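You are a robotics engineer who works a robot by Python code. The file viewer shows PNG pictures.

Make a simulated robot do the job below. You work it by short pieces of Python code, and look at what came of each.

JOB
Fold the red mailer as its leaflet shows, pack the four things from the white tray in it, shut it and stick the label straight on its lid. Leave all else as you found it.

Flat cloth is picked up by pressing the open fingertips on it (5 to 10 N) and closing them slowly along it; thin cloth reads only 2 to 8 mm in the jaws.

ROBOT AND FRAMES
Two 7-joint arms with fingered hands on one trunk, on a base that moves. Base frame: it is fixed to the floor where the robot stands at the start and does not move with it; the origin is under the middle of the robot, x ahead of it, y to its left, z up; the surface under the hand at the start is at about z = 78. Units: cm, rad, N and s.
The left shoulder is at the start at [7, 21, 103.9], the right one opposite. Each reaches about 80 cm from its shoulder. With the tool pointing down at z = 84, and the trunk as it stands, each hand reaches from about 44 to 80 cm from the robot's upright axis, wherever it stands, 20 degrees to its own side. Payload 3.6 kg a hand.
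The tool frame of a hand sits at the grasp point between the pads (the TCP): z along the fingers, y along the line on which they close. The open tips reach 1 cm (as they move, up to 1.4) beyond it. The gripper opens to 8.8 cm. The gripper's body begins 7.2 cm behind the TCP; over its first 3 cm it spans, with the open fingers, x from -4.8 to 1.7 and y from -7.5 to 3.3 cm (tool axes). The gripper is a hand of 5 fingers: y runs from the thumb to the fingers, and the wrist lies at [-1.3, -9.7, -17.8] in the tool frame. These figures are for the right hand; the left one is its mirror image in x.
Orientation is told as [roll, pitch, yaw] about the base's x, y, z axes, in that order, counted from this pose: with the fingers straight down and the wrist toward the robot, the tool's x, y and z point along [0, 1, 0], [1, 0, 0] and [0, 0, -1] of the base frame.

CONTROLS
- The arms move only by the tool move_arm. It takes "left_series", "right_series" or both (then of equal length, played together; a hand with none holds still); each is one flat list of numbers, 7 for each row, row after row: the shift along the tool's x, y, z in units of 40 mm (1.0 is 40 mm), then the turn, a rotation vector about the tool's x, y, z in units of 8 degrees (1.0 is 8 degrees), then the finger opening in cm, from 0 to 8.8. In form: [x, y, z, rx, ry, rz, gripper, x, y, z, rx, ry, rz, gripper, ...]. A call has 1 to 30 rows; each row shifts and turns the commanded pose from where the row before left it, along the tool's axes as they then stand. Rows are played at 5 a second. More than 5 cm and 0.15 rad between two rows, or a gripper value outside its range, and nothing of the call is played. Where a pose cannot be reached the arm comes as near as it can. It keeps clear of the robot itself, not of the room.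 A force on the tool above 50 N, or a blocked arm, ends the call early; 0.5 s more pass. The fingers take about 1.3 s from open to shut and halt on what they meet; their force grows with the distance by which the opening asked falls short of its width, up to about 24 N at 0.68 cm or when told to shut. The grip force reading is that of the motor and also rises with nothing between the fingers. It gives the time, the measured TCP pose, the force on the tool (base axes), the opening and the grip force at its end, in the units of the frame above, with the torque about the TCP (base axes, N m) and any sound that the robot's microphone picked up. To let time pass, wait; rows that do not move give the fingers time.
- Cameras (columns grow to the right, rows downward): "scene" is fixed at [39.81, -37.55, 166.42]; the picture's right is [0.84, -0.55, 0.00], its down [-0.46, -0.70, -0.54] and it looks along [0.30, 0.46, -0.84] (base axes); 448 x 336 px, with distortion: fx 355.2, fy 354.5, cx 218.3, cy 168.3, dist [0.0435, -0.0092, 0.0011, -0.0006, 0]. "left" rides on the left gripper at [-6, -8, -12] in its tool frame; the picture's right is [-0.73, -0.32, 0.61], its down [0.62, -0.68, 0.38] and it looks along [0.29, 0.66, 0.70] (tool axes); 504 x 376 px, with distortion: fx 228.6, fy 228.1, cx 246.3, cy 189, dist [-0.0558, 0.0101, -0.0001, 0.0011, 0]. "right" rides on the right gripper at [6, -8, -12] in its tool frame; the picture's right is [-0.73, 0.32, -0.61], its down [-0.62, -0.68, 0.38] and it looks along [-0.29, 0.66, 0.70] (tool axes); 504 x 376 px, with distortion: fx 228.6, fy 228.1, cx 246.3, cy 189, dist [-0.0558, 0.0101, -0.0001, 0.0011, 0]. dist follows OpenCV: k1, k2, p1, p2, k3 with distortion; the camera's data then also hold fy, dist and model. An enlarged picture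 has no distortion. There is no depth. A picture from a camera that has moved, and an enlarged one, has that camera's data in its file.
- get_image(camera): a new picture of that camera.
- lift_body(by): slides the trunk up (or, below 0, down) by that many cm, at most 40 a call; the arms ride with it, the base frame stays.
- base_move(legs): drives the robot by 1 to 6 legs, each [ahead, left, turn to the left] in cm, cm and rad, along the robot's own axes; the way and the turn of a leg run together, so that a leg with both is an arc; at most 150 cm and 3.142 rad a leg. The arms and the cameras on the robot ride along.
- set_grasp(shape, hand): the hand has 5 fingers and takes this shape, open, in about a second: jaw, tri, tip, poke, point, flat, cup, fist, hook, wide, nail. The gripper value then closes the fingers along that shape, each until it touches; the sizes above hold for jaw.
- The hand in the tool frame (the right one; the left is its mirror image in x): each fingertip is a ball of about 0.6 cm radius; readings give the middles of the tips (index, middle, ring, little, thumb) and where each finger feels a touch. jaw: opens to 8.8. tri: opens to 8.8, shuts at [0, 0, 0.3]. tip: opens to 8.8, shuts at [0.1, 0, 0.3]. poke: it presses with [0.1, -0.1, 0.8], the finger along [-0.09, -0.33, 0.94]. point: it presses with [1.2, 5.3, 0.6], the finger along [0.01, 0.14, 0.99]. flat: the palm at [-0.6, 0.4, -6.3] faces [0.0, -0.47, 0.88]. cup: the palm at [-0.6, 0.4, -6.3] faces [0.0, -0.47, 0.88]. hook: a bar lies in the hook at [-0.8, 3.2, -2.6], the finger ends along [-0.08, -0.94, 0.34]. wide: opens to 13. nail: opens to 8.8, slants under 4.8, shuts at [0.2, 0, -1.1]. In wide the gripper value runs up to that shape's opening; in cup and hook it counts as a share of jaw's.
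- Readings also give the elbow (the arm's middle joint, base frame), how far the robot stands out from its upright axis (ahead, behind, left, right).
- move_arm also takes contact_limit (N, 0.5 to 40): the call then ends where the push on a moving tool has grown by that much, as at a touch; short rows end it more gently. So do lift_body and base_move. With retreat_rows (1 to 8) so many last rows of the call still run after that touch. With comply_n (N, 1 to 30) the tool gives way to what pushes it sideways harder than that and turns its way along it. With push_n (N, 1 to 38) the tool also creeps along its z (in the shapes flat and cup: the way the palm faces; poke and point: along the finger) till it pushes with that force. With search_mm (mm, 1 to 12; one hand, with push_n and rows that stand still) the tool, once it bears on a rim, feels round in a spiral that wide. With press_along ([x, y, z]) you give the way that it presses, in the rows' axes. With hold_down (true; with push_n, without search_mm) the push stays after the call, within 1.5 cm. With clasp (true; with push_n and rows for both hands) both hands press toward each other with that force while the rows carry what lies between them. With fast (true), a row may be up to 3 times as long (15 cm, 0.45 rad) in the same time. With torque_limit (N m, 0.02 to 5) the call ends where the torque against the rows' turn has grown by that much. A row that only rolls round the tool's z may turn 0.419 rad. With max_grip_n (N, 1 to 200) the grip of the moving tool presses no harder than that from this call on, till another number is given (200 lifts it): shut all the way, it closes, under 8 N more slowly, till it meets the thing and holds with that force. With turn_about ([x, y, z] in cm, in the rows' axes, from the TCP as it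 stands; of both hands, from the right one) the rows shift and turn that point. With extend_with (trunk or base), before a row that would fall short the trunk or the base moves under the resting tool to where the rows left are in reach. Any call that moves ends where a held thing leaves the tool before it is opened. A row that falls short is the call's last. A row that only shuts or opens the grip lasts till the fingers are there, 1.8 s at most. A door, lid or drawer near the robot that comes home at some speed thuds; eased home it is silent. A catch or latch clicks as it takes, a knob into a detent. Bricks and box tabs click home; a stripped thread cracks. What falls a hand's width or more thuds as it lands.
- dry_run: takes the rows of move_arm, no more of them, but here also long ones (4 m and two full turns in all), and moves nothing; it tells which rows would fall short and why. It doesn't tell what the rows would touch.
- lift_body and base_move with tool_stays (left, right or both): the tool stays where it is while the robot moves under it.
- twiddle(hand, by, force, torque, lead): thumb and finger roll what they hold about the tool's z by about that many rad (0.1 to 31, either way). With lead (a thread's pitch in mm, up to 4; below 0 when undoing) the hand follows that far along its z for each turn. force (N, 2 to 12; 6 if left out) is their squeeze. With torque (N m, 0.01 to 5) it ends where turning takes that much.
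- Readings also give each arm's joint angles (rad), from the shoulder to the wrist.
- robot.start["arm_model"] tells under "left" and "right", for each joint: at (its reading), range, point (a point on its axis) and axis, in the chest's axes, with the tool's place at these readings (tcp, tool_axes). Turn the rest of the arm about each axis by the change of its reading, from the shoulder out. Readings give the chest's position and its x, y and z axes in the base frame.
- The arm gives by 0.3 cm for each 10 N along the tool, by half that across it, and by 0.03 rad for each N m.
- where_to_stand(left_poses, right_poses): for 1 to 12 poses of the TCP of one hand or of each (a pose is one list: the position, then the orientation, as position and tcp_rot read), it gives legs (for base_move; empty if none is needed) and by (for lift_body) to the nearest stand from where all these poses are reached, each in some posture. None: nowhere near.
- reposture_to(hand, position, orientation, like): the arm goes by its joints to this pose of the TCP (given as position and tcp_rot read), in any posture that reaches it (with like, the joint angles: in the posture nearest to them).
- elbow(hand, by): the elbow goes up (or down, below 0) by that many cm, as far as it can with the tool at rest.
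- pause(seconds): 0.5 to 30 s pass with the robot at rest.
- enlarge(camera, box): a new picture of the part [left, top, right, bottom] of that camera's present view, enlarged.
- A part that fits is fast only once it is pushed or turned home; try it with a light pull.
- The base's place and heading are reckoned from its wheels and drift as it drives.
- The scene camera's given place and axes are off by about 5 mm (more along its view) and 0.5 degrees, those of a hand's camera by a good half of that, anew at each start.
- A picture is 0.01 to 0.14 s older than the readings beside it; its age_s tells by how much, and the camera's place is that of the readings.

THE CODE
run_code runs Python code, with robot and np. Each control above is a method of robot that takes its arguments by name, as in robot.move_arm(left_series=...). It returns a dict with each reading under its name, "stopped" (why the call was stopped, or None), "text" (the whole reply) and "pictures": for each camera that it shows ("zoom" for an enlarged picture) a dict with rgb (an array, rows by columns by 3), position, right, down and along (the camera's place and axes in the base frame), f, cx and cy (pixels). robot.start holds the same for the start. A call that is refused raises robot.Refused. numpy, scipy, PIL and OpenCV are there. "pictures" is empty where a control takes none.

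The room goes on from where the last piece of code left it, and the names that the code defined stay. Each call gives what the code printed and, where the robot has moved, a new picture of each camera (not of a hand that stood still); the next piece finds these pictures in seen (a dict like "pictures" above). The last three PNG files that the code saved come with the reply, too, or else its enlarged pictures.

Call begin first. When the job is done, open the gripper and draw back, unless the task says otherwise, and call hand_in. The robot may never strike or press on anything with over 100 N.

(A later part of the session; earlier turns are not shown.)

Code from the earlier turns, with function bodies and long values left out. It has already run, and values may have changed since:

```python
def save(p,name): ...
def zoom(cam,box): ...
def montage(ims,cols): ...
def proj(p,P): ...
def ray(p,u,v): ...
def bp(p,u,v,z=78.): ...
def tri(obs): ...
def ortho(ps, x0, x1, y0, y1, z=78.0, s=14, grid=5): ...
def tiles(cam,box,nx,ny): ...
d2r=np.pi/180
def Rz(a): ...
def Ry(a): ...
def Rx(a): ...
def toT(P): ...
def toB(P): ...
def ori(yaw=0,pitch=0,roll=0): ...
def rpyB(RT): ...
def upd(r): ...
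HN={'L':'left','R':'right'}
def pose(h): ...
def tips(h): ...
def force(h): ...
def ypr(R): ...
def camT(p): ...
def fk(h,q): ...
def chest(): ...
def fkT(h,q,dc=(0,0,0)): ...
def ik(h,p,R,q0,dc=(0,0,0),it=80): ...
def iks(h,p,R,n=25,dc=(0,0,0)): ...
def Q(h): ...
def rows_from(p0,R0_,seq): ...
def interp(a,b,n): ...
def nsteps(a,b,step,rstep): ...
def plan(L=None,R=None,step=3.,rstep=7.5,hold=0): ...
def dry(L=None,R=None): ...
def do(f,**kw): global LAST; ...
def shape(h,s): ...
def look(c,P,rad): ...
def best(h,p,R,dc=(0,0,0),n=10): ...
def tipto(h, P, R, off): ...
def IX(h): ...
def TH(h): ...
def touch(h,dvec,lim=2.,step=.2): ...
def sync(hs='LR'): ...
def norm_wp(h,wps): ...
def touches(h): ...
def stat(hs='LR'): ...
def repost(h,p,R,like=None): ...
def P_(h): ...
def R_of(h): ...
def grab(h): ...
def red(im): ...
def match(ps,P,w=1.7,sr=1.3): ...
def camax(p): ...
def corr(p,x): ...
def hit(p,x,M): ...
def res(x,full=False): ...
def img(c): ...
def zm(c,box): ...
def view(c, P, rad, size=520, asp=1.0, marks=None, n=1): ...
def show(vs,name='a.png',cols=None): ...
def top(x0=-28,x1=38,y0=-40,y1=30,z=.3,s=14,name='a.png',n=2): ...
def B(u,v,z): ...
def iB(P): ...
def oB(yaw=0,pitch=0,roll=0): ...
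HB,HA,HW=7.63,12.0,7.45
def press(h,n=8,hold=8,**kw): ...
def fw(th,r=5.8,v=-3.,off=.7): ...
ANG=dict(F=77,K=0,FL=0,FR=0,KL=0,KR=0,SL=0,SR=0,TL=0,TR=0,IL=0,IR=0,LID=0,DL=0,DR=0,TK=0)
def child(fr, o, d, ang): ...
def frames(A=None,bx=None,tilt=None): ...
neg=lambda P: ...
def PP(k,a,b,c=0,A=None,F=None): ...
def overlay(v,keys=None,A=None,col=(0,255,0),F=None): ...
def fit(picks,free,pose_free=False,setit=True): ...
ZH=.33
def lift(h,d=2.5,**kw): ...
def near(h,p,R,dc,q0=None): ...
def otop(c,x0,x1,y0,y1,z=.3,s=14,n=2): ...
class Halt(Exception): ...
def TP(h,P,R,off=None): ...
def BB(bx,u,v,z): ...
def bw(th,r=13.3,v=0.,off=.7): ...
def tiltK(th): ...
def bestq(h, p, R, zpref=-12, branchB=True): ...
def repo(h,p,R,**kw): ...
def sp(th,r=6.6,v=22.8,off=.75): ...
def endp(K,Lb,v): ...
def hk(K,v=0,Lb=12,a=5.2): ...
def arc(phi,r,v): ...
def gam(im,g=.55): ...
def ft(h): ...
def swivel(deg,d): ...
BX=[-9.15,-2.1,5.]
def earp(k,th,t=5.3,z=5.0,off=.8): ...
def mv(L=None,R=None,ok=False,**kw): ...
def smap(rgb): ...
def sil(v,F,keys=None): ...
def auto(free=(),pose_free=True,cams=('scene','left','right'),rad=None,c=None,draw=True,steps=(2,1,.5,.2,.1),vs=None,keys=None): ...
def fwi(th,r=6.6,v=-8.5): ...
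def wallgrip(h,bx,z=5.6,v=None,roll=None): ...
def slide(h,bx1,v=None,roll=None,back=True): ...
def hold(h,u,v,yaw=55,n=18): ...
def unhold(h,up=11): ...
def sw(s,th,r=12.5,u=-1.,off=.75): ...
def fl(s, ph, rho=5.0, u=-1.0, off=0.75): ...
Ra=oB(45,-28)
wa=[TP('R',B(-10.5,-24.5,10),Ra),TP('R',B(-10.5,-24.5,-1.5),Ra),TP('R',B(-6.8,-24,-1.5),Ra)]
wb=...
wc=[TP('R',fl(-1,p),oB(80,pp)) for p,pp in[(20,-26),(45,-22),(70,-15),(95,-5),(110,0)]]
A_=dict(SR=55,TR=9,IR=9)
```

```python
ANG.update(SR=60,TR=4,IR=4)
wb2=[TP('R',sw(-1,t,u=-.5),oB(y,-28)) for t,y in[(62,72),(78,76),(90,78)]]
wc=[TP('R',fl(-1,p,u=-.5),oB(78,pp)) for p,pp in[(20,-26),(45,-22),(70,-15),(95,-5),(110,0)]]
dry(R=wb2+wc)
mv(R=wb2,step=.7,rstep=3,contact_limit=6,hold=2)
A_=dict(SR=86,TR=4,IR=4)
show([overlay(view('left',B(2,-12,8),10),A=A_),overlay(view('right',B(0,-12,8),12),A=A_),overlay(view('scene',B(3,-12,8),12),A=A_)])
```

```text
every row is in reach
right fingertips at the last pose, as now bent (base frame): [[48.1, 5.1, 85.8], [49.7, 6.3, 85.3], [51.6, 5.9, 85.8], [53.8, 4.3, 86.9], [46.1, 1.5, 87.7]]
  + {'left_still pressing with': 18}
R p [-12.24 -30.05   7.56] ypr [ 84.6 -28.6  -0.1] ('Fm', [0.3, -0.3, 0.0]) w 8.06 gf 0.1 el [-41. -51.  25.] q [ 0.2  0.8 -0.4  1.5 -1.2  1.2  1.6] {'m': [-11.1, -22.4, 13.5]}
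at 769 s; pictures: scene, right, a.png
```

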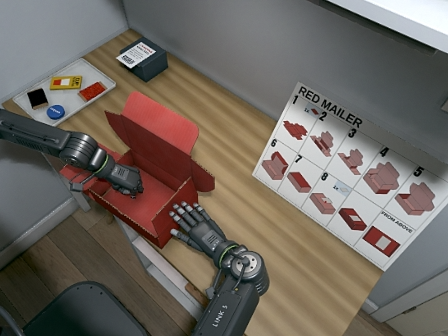

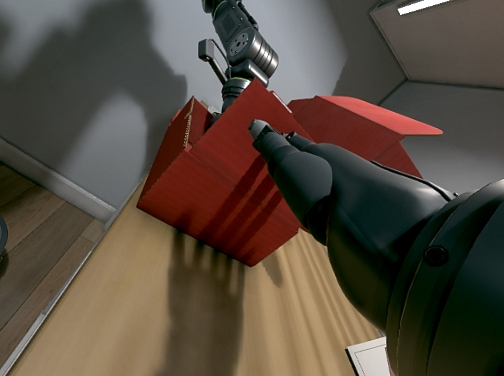

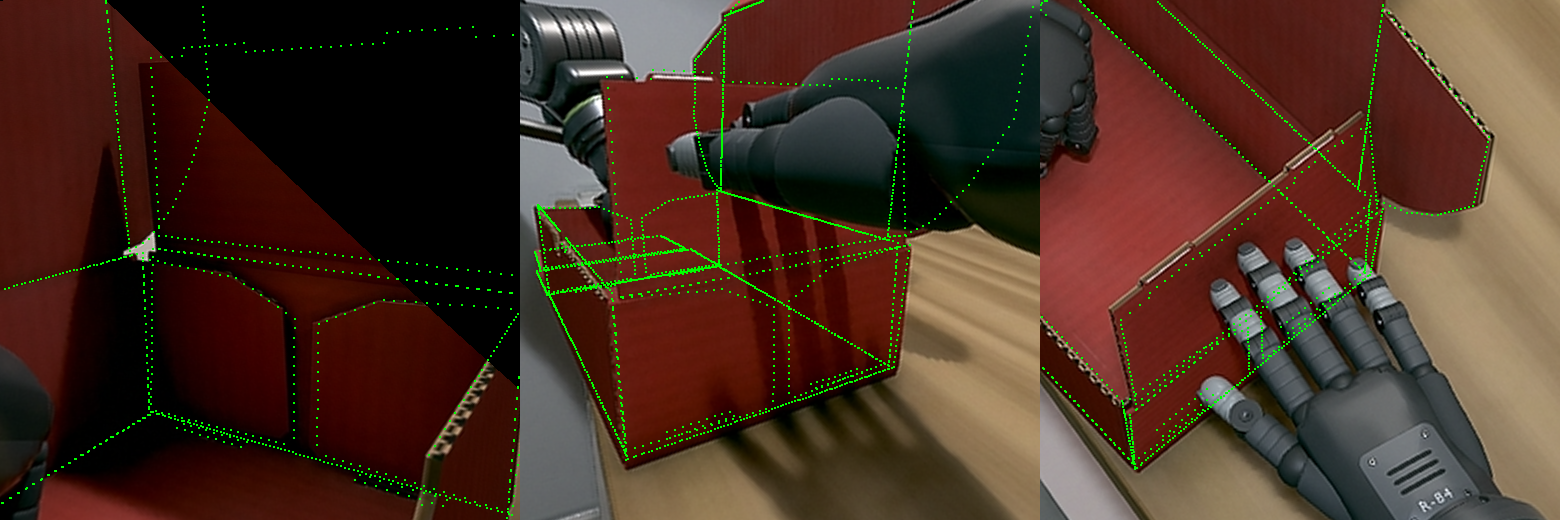

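```python
mv(R=wc[:2],step=.6,rstep=3,contact_limit=6,hold=3)
mv(R=wc[2:4],step=.6,rstep=3,contact_limit=6,hold=3)
A_=dict(SR=89,TR=48,IR=48)
ks=['base','SR','TR','IR','F','FR','KR']
show([overlay(view('left',B(0,-10,7),8),ks,A=A_),overlay(view('right',B(-4,-11,7),8),ks,A=A_),overlay(view('scene',B(0,-11,7),11),ks,A=A_)])
```

```text
+ {'left_still pressing with': 18}
R p [-12.72 -26.68   7.78] ypr [ 84.3 -22.9  -0.2] ('Fm', [-0.0, -2.2, 0.4]) w 8.06 gf 0.1 el [-40. -51.  25.] q [ 0.2  0.8 -0.5  1.6 -1.3  1.1  1.7] {'m': [-11.1, -18.8, 12.4]}
  + {'left_still pressing with': 18}
R p [-13.08 -25.35   6.44] ypr [84.4 -5.7 -0.4] ('Fm', [0.7, 0.5, 1.8]) w 8.06 gf 0.1 el [-38. -51.  26.] q [ 0.4  0.8 -0.7  1.7 -1.7  1.1  2.1] {'m': [-11.4, -16.8, 8.5]}
at 774 s; pictures: scene, right, a.png
```

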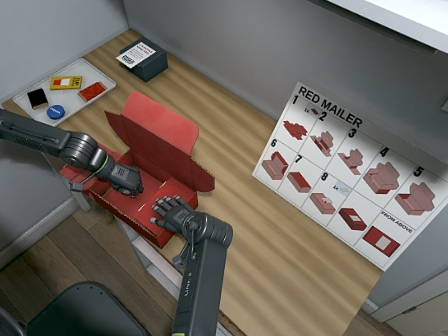

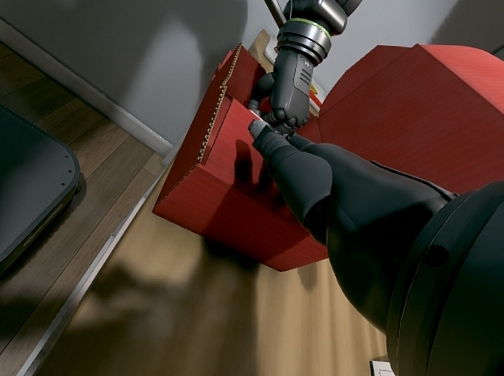

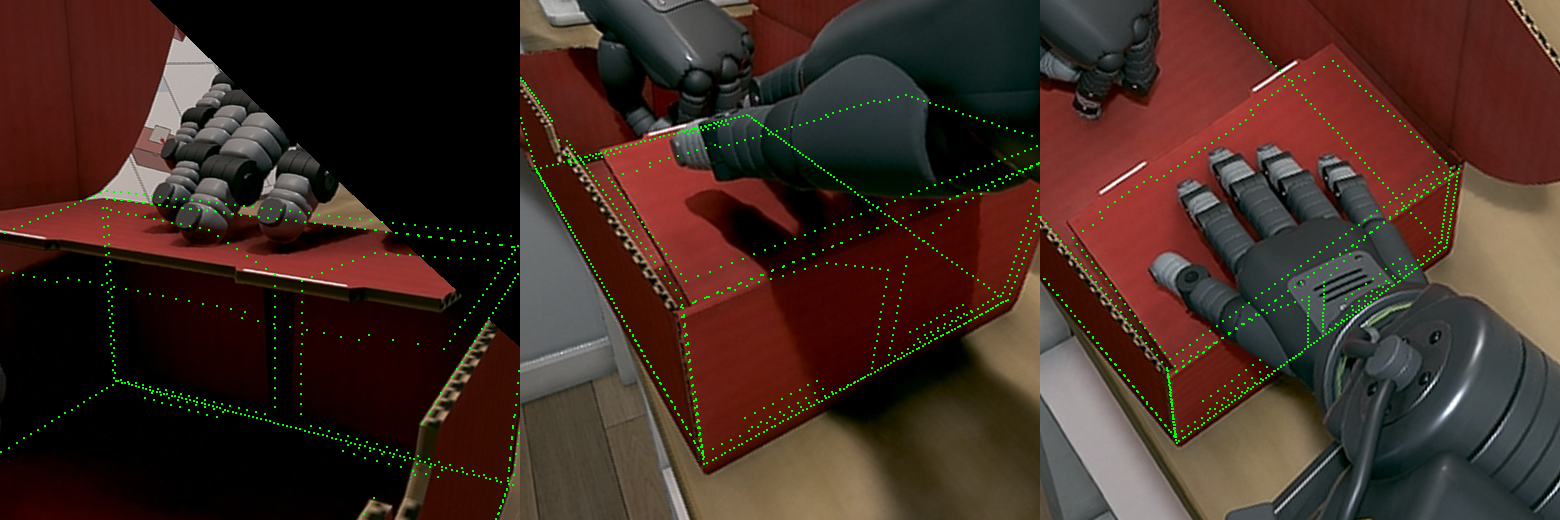

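```python
w=[TP('R',fl(-1,p,u=-.5),oB(78,pp)) for p,pp in[(110,4),(128,17)]]
t=dry(R=w)
mv(R=w,step=.5,rstep=3,contact_limit=6,hold=3)
A_=dict(SR=89,TR=80,IR=40)
v1=[overlay(view('left',B(0,-10,6),8),ks,A=A_),overlay(view('right',B(-4,-11,6),8),ks,A=A_),overlay(view('scene',B(0,-11,6),11),ks,A=A_)]
mv(R=[TP('R',fl(-1,90,u=-.5)+[0,-.5,1],oB(78,5)),TP('R',B(-1,-13,17),oB(70,-5))],step=1.5,hold=8)
v2=[view('left',B(0,-11,7),8),view('right',B(-2,-12,7),9),view('scene',B(0,-11,7),11)]
show(v1+v2,cols=3)
```

```text
every row is in reach
right fingertips at the last pose, as now bent (base frame): [[48.2, 4.8, 84.4], [49.9, 5.9, 83.9], [51.7, 5.6, 84.4], [53.9, 4.4, 86.0], [46.2, 1.9, 87.3]]
  + {'left_still pressing with': 18}
R p [-13.04 -26.13   6.86] ypr [84.2 16.2 -0.5] ('Fm', [0.2, 1.3, 1.6]) w 8.06 gf 0.0 el [-34. -51.  29.] q [ 0.6  0.8 -1.   1.8 -2.   1.3  2.5] {'m': [-11.3, -17.5, 5.5]}
  + {'left_still pressing with': 18}
R p [-14.16 -31.71  14.68] ypr [76.4 -5.3 -0.5] ('Fm', [-0.2, -0.3, 0.0]) w 8.06 gf 0.1 el [-40. -58.  35.] q [ 0.4  1.2 -0.7  2.  -1.5  1.   2.3]
at 780 s; pictures: scene, right, a.png
```

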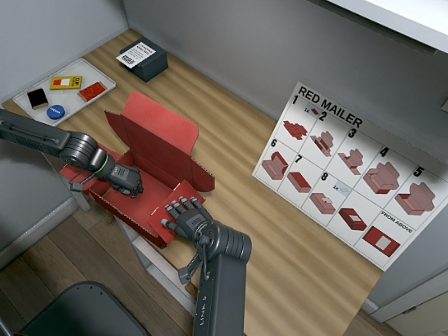

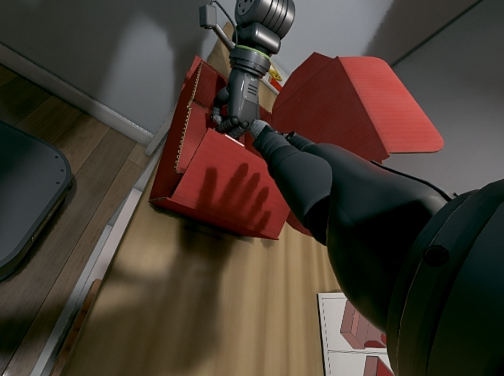

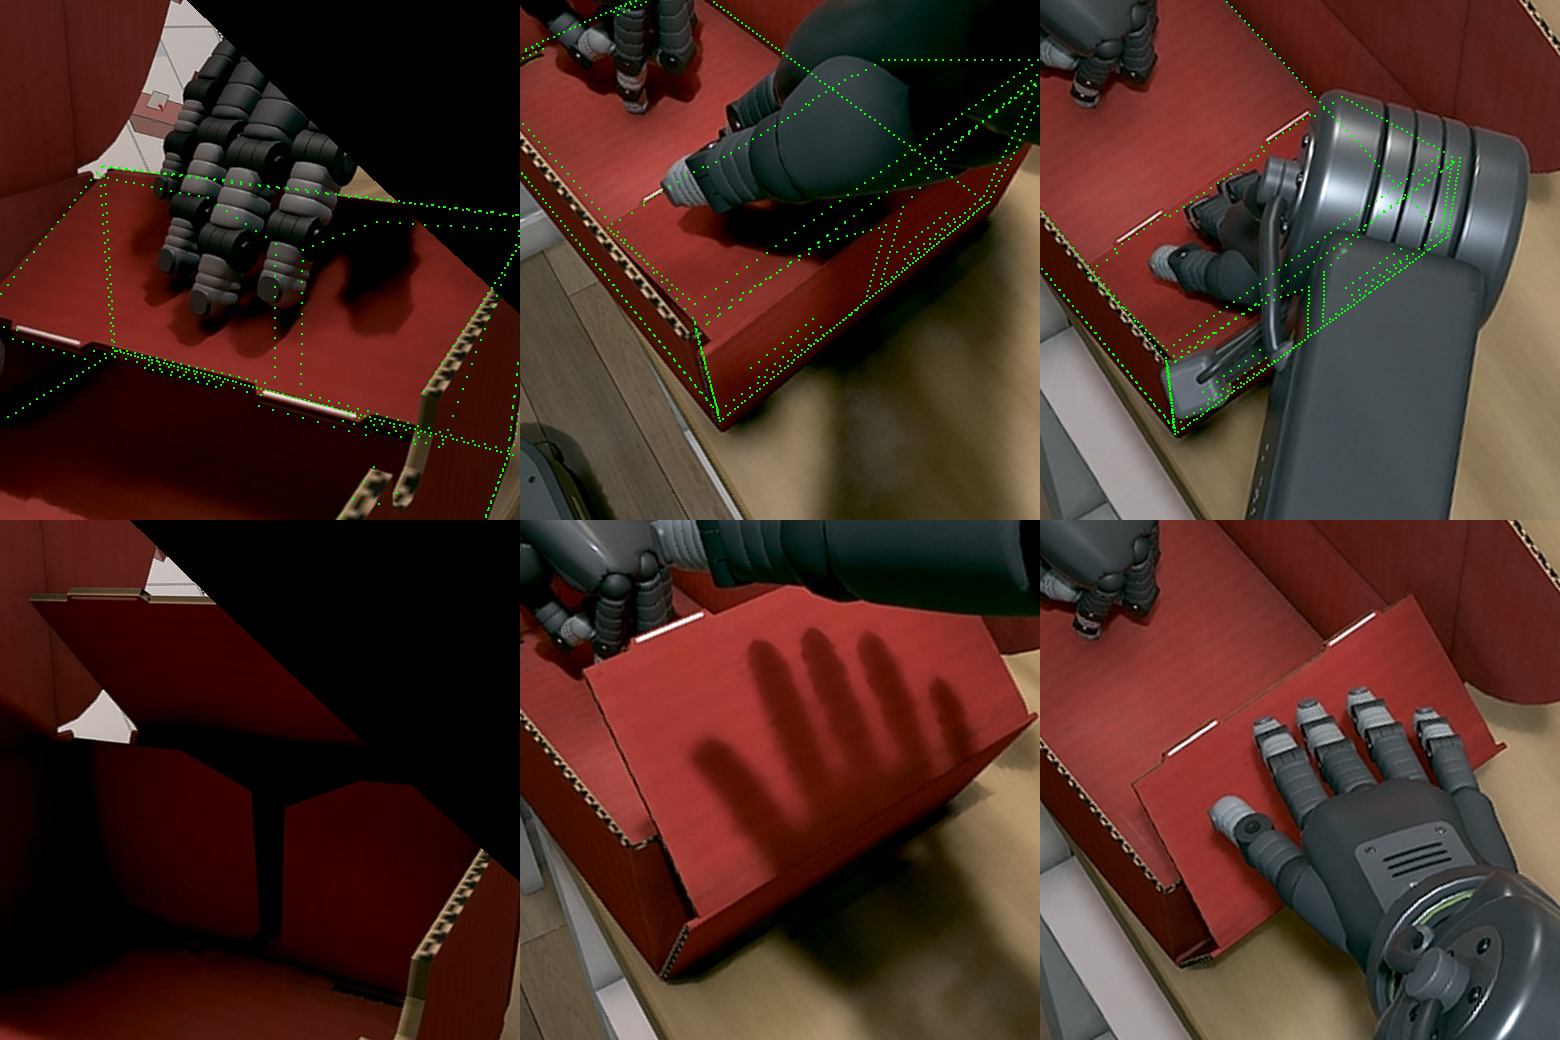

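```python
ANG.update(SR=62,TR=60,IR=28)
fit([(v2[2],'IR',(7.3,7.05),(1131-1040,785-520)),(v2[2],'IR',(7.3,-7.05),(1413-1040,594-520)),(v2[1],'IR',(7.3,7.05),(584-520,669-520)),(v2[1],'SR',(7.5,7.75),(692-520,918-520)),(v2[2],'SR',(7.5,-7.75),(1503-1040,744-520))],['SR','TR']) if np.linalg.norm(proj(v2[2],PP('IR',7.3,7.05))-[91,265])<np.linalg.norm(proj(v2[2],PP('IR',7.3,-7.05))-[91,265]) else fit([(v2[2],'IR',(7.3,-7.05),(1131-1040,785-520)),(v2[2],'IR',(7.3,7.05),(1413-1040,594-520)),(v2[1],'IR',(7.3,-7.05),(584-520,669-520)),(v2[1],'SR',(7.5,-7.75),(692-520,918-520)),(v2[2],'SR',(7.5,7.75),(1503-1040,744-520))],['SR','TR'])
print('top',iB(PP('SR',7.5,0)),'tip',iB(PP('IR',7.6,0)))
def jawpose(s,Tm,Fg=None,pitch=None,w=None,u=-1.,roll=15):
    # Tm,Fg=(outward distance from box centre, z) of thumb and finger tip centres
    Tm=np.array(Tm,float)
    if Fg is not None:
        d=np.array([Tm[0]-Fg[0],Fg[1]-Tm[1]]); pitch=-np.degrees(np.arctan2(d[1],d[0])); w=np.linalg.norm(d)-1.2
    R=oB(-90*s,pitch)@Ry(-s*roll*-1)
    th=B(u,s*Tm[0],Tm[1]); w=float(np.clip(w,0,8.8))
    return (th-R@np.array([0,-(w/2+.6),.2]),R,w)
p_,R_,w_=jawpose(-1,(17.2,4.6),pitch=-50,w=8.8); print(iB(p_),'wrist',iB(p_+R_@np.array([-1.3,-9.7,-17.8])))
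p_,R_,w_=jawpose(-1,(17.2,4.6),pitch=-50,w=8.8,roll=-15); print(iB(p_),'wrist',iB(p_+R_@np.array([-1.3,-9.7,-17.8])))
show([overlay(x,ks) for x in v2])
```

```text
fit {'SR': 66.1, 'TR': 44.5} [] res [0.14 0.18 0.05 0.1  0.07]
top [  0.   -15.04   7.18] tip [ 0.   -9.13 12.77]
[ -1.05 -14.13   8.55] wrist [ -4.4  -33.8   12.39]
[ -0.95 -14.13   8.55] wrist [  4.91 -33.28  11.96]
at 780 s; pictures: a.png
```

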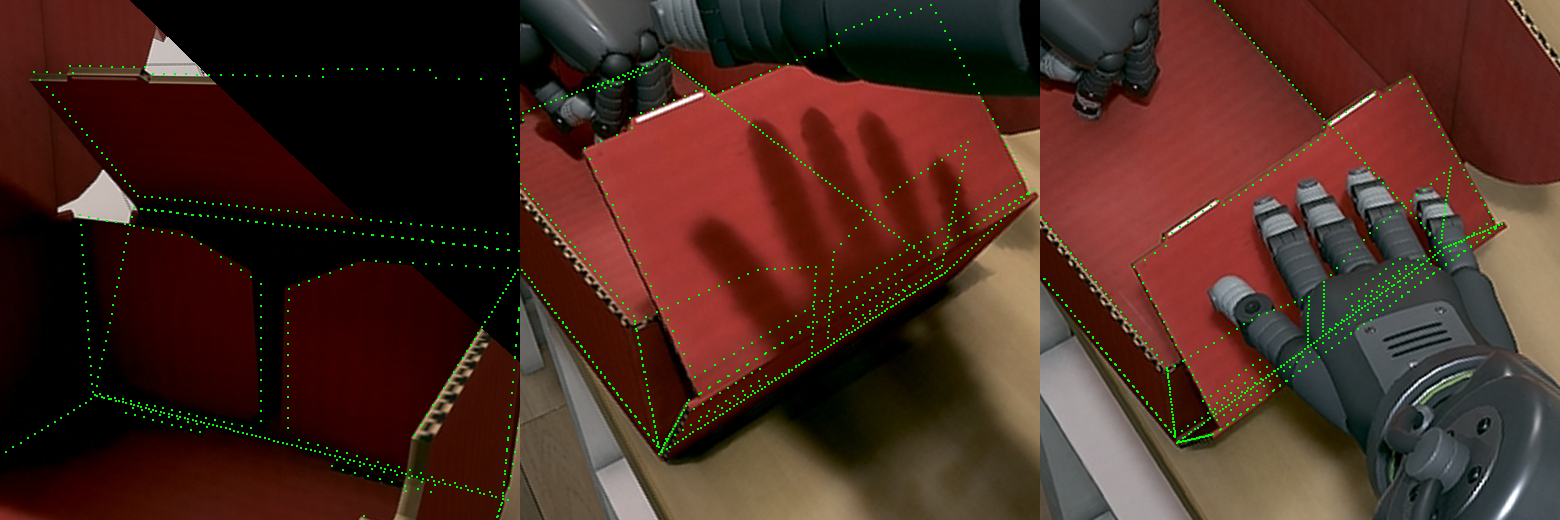

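```python
mv(R=([-13,-36,17],oB(70,-25)),quiet=True)
shape('R','jaw'); sync('R')
def flp(ph,rho=5.,off=.75):
    a=ph*d2r; t=min(a,np.pi/2*.95)*1.0 if ph<100 else np.pi/2
    v0=HA-.6*np.sin(t); z0=ZH+7.5+.6*np.cos(t)
    return (v0-rho*np.sin(a)+off*np.cos(a), z0+rho*np.cos(a)+off*np.sin(a))
def rollpath(s):
    A=[jawpose(s,(21,9),pitch=-50,w=8.8),jawpose(s,(17.8,4.9),pitch=-52,w=8.8)]
    Bp=[jawpose(s,(15,4.9),pitch=-52,w=8.8),jawpose(s,(12.95,4.8),pitch=-50,w=8.8)]
    C=[jawpose(s,(12.95,4.8),flp(p,r_)) for p,r_ in[(75,5.2),(90,5),(105,4.8),(120,4.6)]]
    D=[jawpose(s,(12.95,tz),flp(p,r_)) for p,r_,tz in[(135,4.4,4.7),(150,4.3,4.4),(165,4.2,4.0)]]
    return A,Bp,C,D
A1,B1,C1,D1=rollpath(-1)
for x in A1+B1+C1+D1: print(iB(x[0]),ypr(x[1]).round(0),round(x[2],2))
t=dry(R=A1+B1+C1+D1)
```

```text
+ {'left_still pressing with': 18}
[ -1.05 -17.93  12.95] [ 96. -50. -15.] 8.8
[ -1.05 -14.87   8.96] [ 96. -52. -15.] 8.8
[ -1.05 -12.07   8.96] [ 96. -52. -15.] 8.8
[-1.05 -9.88  8.75] [ 96. -50. -15.] 8.8
[-1.05 -9.89  7.58] [ 96. -40. -15.] 7.05
[-1.05 -9.77  6.88] [ 96. -30. -15.] 6.38
[-1.05 -9.83  6.24] [ 96. -21. -15.] 5.66
[ -1.05 -10.04   5.68] [ 96. -13. -15.] 4.87
[ -1.05 -10.37   5.17] [ 96.  -6. -15.] 4.02
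[ -1.05 -10.78   4.63] [ 96.  -1. -15.] 3.15
[ -1.05 -11.27   4.18] [ 96.   1. -15.] 2.16
every row is in reach
right fingertips at the last pose, as now bent (base frame): [[48.5, 6.4, 81.8], [49.9, 7.1, 81.9], [51.0, 7.7, 82.8], [52.1, 7.5, 84.7], [51.8, -2.5, 81.6]]
at 782 s; pictures: scene, right
```

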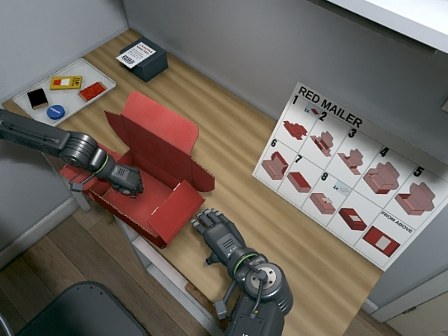

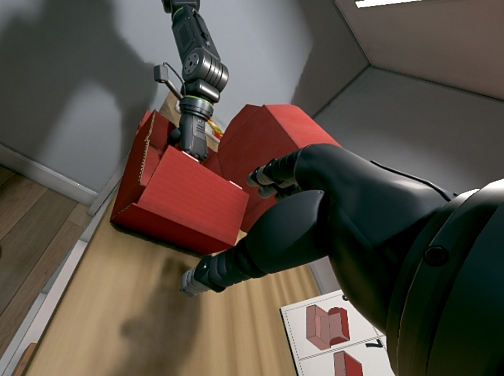

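```python
mv(R=A1[0],step=2.5,quiet=True); mv(R=A1[1],step=1,contact_limit=4,hold=1); print(iB(tips('R')))
mv(R=B1,step=.6,contact_limit=6,hold=3); print(iB(tips('R')))
def sideviews(h,s,A=None):
    o='left' if h=='R' else 'right'; n='R' if s<0 else 'L'; k=['base','S'+n,'T'+n,'I'+n,'F']
    return [overlay({**x,'rgb':gam(x['rgb'],.7)},k,A=A) for x in(view(o,B(0,10*s,5),7),view(HN[h],B(-3,11*s,6),8),view('scene',B(0,11*s,6),11))]
show(sideviews('R',-1,dict(SR=89)))
```

```text
+ {'left_still pressing with': 18}
  + {'left_still pressing with': 18}
R p [-10.93 -25.32   8.97] ypr [ 96.2 -51.9 -14.8] ('F', [0.2, 0.5, 0.4]) w 8.24 gf 0.1 el [-39. -49.  23.] q [ 0.3  0.7 -0.6  1.2 -0.7  1.3  1.1] 
[[ -1.42 -11.73  12.36]
 [ -0.06 -11.81  12.84]
 [  1.27 -12.31  13.27]
 [  1.99 -13.98  14.03]
 [ -0.97 -17.99   4.95]]
  + {'left_still pressing with': 18}
R p [-11.37 -20.1    8.85] ypr [ 96.2 -49.8 -14.9] ('Fm', [0.6, -1.9, 0.2]) w 8.14 gf 0.1 el [-39. -48.  23.] q [ 0.3  0.6 -0.6  1.3 -0.8  1.1  1.1] {'t': [-11.0, -22.7, 4.9]}
[[ -1.27  -6.38  12.12]
 [  0.1   -6.45  12.6 ]
 [  1.42  -6.93  13.06]
 [  2.25  -8.55  13.98]
 [ -0.82 -12.9    4.87]]
at 791 s; pictures: scene, right, a.png
```

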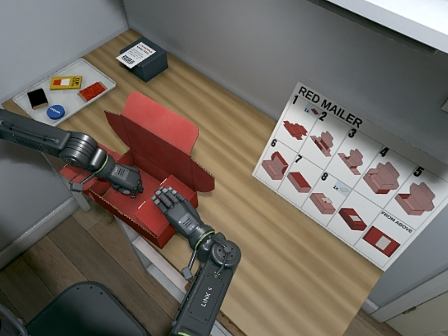

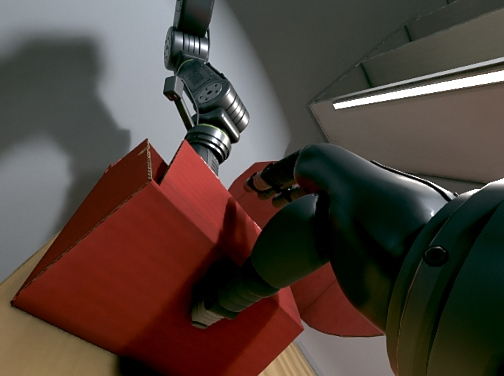

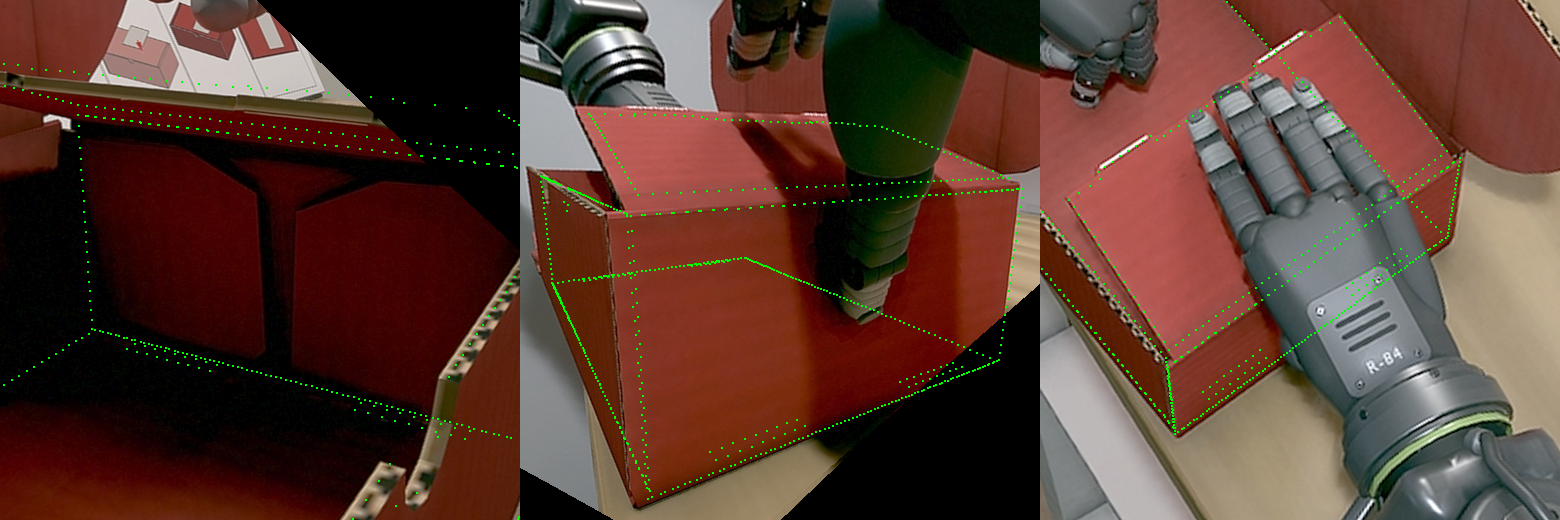

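```python
import inspect
print(BX, ANG)
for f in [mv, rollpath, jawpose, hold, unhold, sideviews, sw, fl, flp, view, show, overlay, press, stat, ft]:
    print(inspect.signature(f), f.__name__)
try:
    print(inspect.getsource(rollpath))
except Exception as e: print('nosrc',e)
for w in C1+D1: print(np.round(w[0],2), w[2])
stat()
```

```text
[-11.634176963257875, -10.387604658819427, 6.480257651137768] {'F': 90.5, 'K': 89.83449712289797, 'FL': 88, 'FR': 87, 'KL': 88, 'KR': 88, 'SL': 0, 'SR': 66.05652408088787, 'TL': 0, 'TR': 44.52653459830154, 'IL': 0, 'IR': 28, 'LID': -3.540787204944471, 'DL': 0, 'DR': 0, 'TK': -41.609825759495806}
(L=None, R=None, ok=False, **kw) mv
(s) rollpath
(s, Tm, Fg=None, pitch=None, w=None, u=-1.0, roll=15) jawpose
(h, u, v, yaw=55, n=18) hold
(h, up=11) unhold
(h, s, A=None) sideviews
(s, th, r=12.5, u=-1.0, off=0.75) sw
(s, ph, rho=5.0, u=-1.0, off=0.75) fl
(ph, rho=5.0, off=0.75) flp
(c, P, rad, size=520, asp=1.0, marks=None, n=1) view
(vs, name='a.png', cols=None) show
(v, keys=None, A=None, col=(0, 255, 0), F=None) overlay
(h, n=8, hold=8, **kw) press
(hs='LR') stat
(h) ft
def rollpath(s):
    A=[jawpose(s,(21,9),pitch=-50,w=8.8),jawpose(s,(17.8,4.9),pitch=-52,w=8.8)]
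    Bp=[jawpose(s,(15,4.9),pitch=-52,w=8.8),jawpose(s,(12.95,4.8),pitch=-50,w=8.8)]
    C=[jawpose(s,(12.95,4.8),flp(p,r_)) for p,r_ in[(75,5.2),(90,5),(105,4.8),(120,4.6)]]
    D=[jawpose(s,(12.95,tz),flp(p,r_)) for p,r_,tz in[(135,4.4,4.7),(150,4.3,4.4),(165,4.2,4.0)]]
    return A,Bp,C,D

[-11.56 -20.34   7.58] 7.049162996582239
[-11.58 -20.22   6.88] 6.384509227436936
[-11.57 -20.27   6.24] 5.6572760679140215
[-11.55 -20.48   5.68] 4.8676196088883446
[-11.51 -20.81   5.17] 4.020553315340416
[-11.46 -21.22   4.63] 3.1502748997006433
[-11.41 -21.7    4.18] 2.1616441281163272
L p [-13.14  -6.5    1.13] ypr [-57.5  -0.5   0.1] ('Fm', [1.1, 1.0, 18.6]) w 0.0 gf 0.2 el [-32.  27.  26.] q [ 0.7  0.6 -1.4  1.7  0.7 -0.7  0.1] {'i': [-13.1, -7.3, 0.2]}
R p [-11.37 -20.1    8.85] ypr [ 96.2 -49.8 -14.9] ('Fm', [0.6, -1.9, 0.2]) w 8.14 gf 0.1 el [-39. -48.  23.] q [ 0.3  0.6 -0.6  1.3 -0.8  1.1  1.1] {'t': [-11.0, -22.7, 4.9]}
at 791 s; pictures: none, as the robot has not moved
```

```python
try:
    mv(R=C1,step=.4,rstep=3,contact_limit=8,hold=2)
except Halt as e: print('HALT',e)
stat()
sideviews('R',-1)
```

```text
  + {'left_still pressing with': 18}
R p [-11.42 -20.42   5.69] ypr [ 96.  -13.1 -14.7] ('Fm', [0.2, -1.0, 0.8]) w 4.9 gf 5.0 el [-35. -51.  28.] q [ 0.5  0.8 -1.   1.7 -1.5  0.7  1.7] {'i': [-12.1, -17.7, 5.4], 't': [-10.9, -22.9, 4.8]}
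L p [-13.15  -6.49   1.14] ypr [-57.5  -0.5   0.1] ('Fm', [0.7, 1.5, 19.0]) w 0.0 gf 0.0 el [-32.  27.  26.] q [ 0.7  0.6 -1.4  1.7  0.7 -0.7  0.1] {'i': [-13.1, -7.3, 0.2]}
R p [-11.42 -20.42   5.69] ypr [ 96.  -13.1 -14.7] ('Fm', [0.2, -1.0, 0.8]) w 4.9 gf 5.0 el [-35. -51.  28.] q [ 0.5  0.8 -1.   1.7 -1.5  0.7  1.7] {'i': [-12.1, -17.7, 5.4], 't': [-10.9, -22.9, 4.8]}
at 794 s; pictures: scene, right, 986_zoom.png, 988_zoom.png, 990_zoom.png
```

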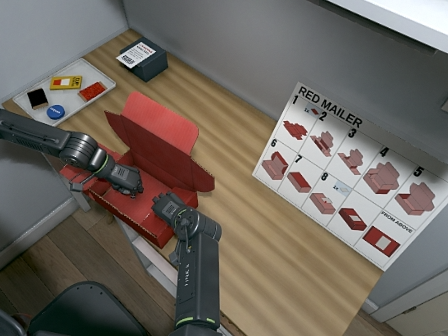

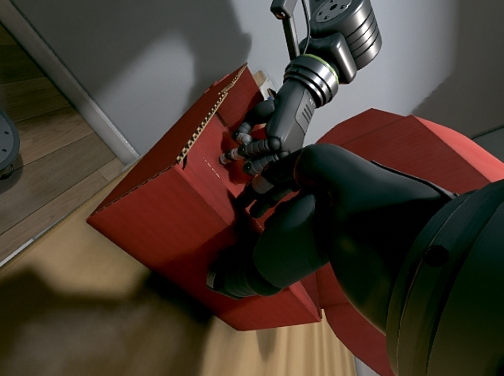

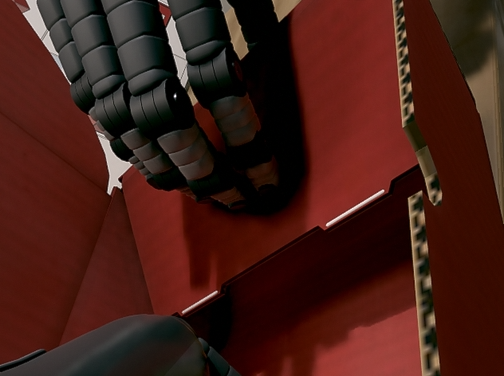

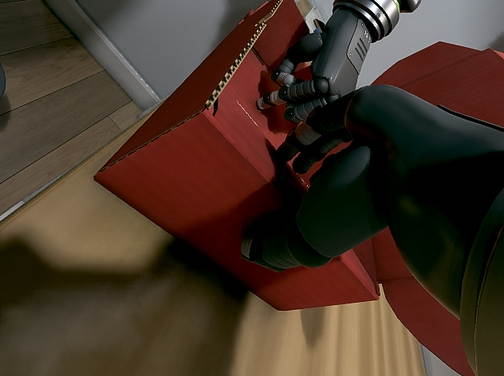

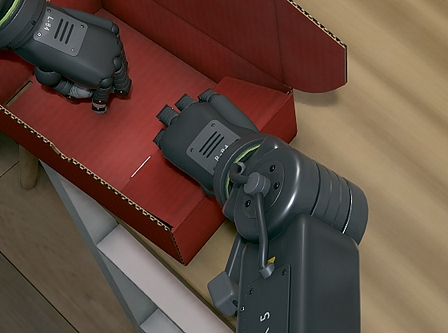

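```python
try:
    r=mv(R=D1,step=.35,rstep=3,contact_limit=8,hold=2)
    print(r['text'][-600:])
except Halt as e: print('HALT',e)
stat()
show(sideviews('R',-1),'a.png',3)
```

```text
+ {'left_still pressing with': 18, 'stopped in row 9 (right hand)': "the force on the tool changed by as much as was asked; the commanded pose now lies on the row's line, as far along as the tool got"}
  STOP: stopped in row 9 (right hand): the force on the tool changed by as much as was asked; the commanded pose now lies on the row's line, as far along as the tool got
R p [-11.29 -21.81   4.59] ypr [ 96.    0.6 -14.9] ('Fm', [0.1, -6.4, 7.8]) w 2.07 gf 15.0 el [-34. -51.  29.] q [ 0.6  0.8 -1.1  1.7 -1.8  0.8  2. ] {'i': [-11.7, -20.8, 4.1], 'm': [-10.4, -20.7, 4.6], 'r': [-9.2, -20.7, 5.0], 't': [-11.1, -22.9, 4.6]}
HALT halted
L p [-13.15  -6.49   1.14] ypr [-57.5  -0.5   0.1] ('Fm', [1.8, 2.5, 18.3]) w 0.0 gf 0.1 el [-32.  27.  26.] q [ 0.7  0.6 -1.4  1.7  0.7 -0.7  0.1] {'i': [-13.2, -7.3, 0.3]}
R p [-11.29 -21.81   4.59] ypr [ 96.    0.6 -14.9] ('Fm', [0.1, -6.4, 7.8]) w 2.07 gf 15.0 el [-34. -51.  29.] q [ 0.6  0.8 -1.1  1.7 -1.8  0.8  2. ] {'i': [-11.7, -20.8, 4.1], 'm': [-10.4, -20.7, 4.6], 'r': [-9.2, -20.7, 5.0], 't': [-11.1, -22.9, 4.6]}
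at 797 s; pictures: scene, right, a.png
```

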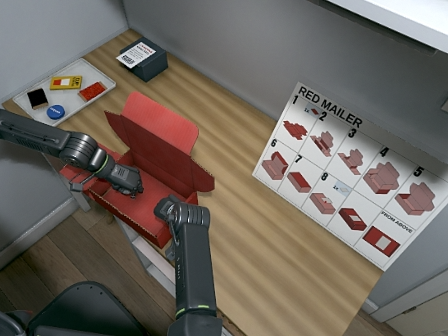

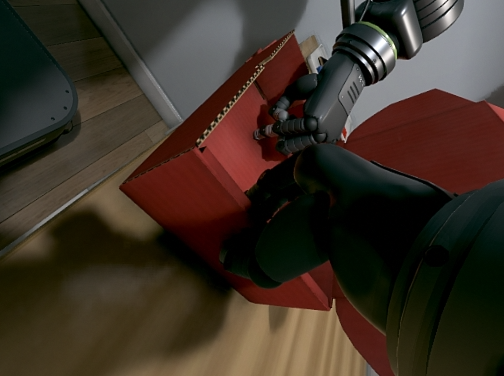

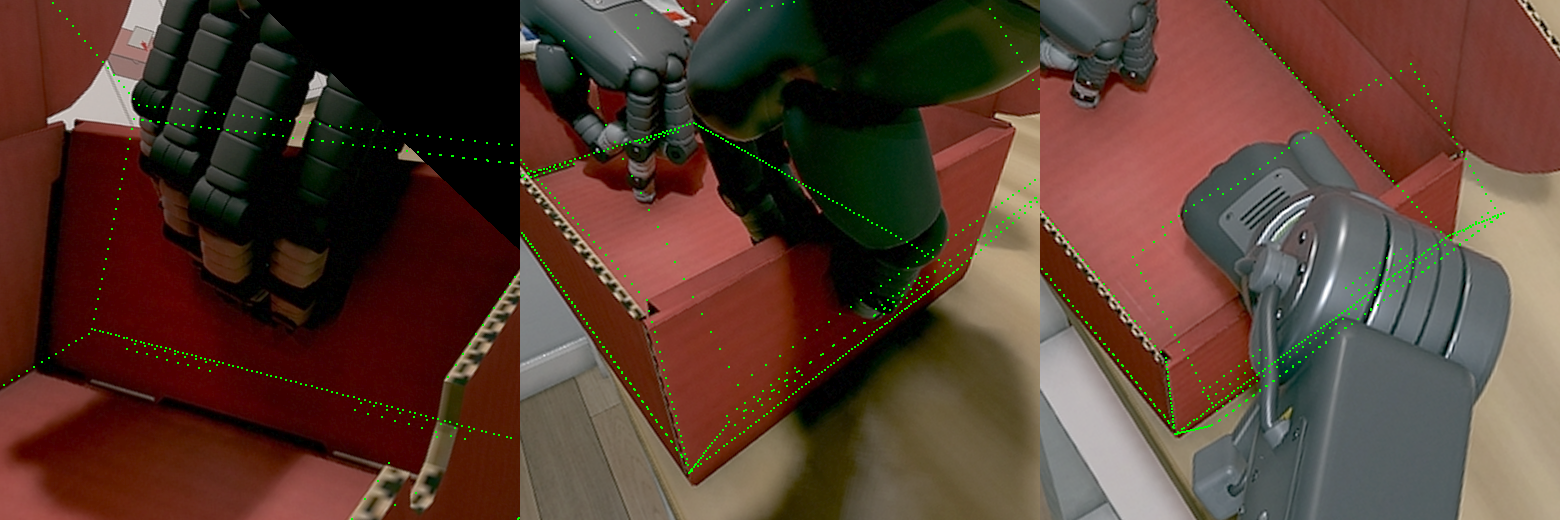

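```python
for k,v in tips('R').items() if isinstance(tips('R'),dict) else enumerate(tips('R')): print(k,np.round(iB(v),2))
A=dict(ANG); A.update(SR=90,TR=85,IR=85)
vs=[view('left',B(0,-10.5,1),6,size=900,asp=1.6)]
show([{**vs[0],'rgb':gam(vs[0]['rgb'],.55)}, overlay({**vs[0],'rgb':gam(vs[0]['rgb'],.55)},['base','SR','TR','IR'],A=A)],'a.png',1)
```

```text
0 [-1.36 -9.97  4.07]
1 [ -0.03 -10.01   4.67]
2 [  1.31 -10.11   5.13]
3 [ 2.36 -9.98  6.5 ]
4 [ -0.92 -12.9    4.5 ]
at 797 s; pictures: a.png
```

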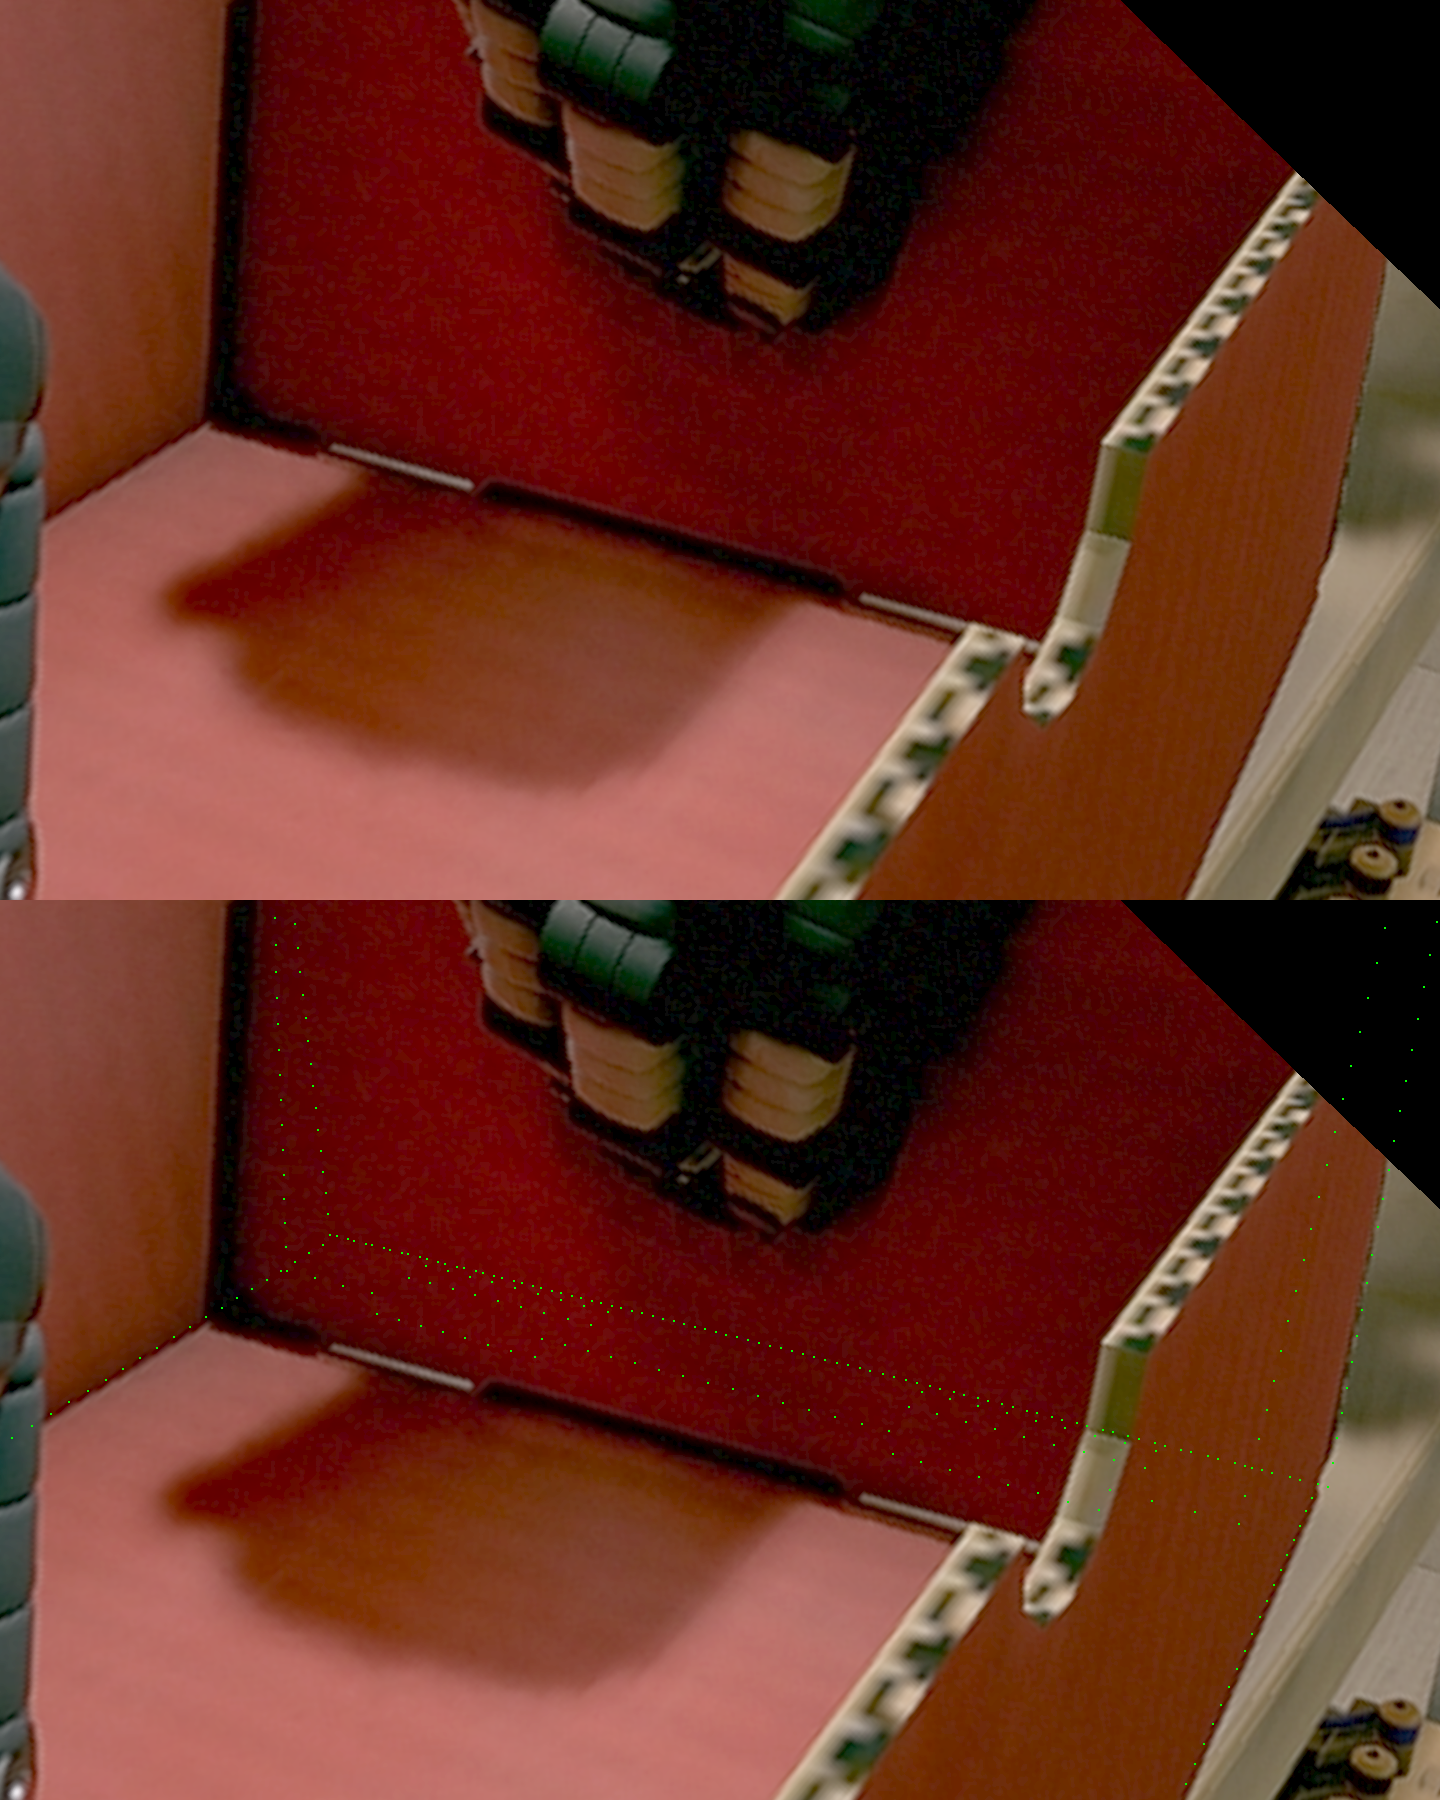

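```python
print(np.round(iB(P_('R')),2), np.round(iB(jawpose(-1,(13.0,4.4),pitch=0,w=1.6)[0]),2), np.round(iB(jawpose(-1,(12.95,4.4),pitch=0,w=.9)[0]),2))
p0,R0=pose('R')
W=[(B(-1,-11.65,4.8),R0,1.6),(B(-1,-11.8,4.8),R0,1.1)]
W=[(B(iB(p0)[0],*iB(w[0])[1:]),w[1],w[2]) for w in W]
try:
    r=mv(R=W,step=.15,rstep=3,contact_limit=12,hold=3)
    print(r['text'][-500:])
except Halt as e: print('HALT',e)
stat()
print(np.round([iB(v) for v in tips('R')],2))
v=view('left',B(0,-10.5,1),6,size=700,asp=1.6)
show([{**v,'rgb':gam(v['rgb'],.55)}],'a.png',1)
```

```text
[ -0.95 -11.39   4.59] [ -1.05 -11.6    4.59] [ -1.05 -11.9    4.59]
  + {'left_still pressing with': 18}
R p [-11.11 -22.17   4.64] ypr [ 96.1   0.4 -15. ] ('Fm', [-1.0, 0.8, -2.5]) w 1.64 gf 21.5 el [-34. -52.  29.] q [ 0.6  0.8 -1.1  1.7 -1.8  0.8  2. ] {'i': [-12.0, -22.8, 3.8], 'm': [-12.2, -21.5, 4.1], 'r': [-12.6, -20.1, 4.8], 't': [-10.3, -21.9, 4.7]}
  off R [ 0.14  0.05 -0.16] 97.0
53, 1.23, 0.46], [-0.79, 1.07, 0.41], [-2.36, 0.95, 0.11], -, [0.0, -0.86, 0.17]]
right_joint angles: [0.63, 0.829, -1.126, 1.745, -1.784, 0.812, 2.016]
right_elbow: [36.93, -33.02, 107.32]
right joints allow a turn about the tool's z of: [1.047, -3.665]
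trunk travel left (down, up): [-78.5, 15.5]
robot x, y, heading: [4.83, 1.51, 0.277]
stands out: [48.4, 26.7, 43.2, 49.5]
chest position: [4.89, 1.35, 125.02]
chest axes: [[0.9619, 0.2732, -0.0008], [-0.2732, 0.9619, 0.0003], [0.0008, 0.0, 1.0]]
L p [-13.16  -6.49   1.14] ypr [-57.5  -0.5   0. ] ('Fm', [0.5, 1.0, 18.5]) w 0.0 gf 0.1 el [-32.  27.  26.] q [ 0.7  0.6 -1.4  1.7  0.7 -0.7  0.1] {'i': [-12.3, -6.6, 0.4]}
R p [-11.11 -22.17   4.64] ypr [ 96.1   0.4 -15. ] ('Fm', [-1.0, 0.8, -2.5]) w 1.64 gf 21.5 el [-34. -52.  29.] q [ 0.6  0.8 -1.1  1.7 -1.8  0.8  2. ] {'i': [-12.0, -22.8, 3.8], 'm': [-12.2, -21.5, 4.1], 'r': [-12.6, -20.1, 4.8], 't': [-10.3, -21.9, 4.7]}
[[ -2.07 -12.19   3.83]
 [ -2.25 -11.     4.33]
 [ -2.24  -9.62   4.86]
 [ -2.91  -8.65   6.06]
 [  0.41 -11.58   4.74]]
at 798 s; pictures: scene, right, a.png
```

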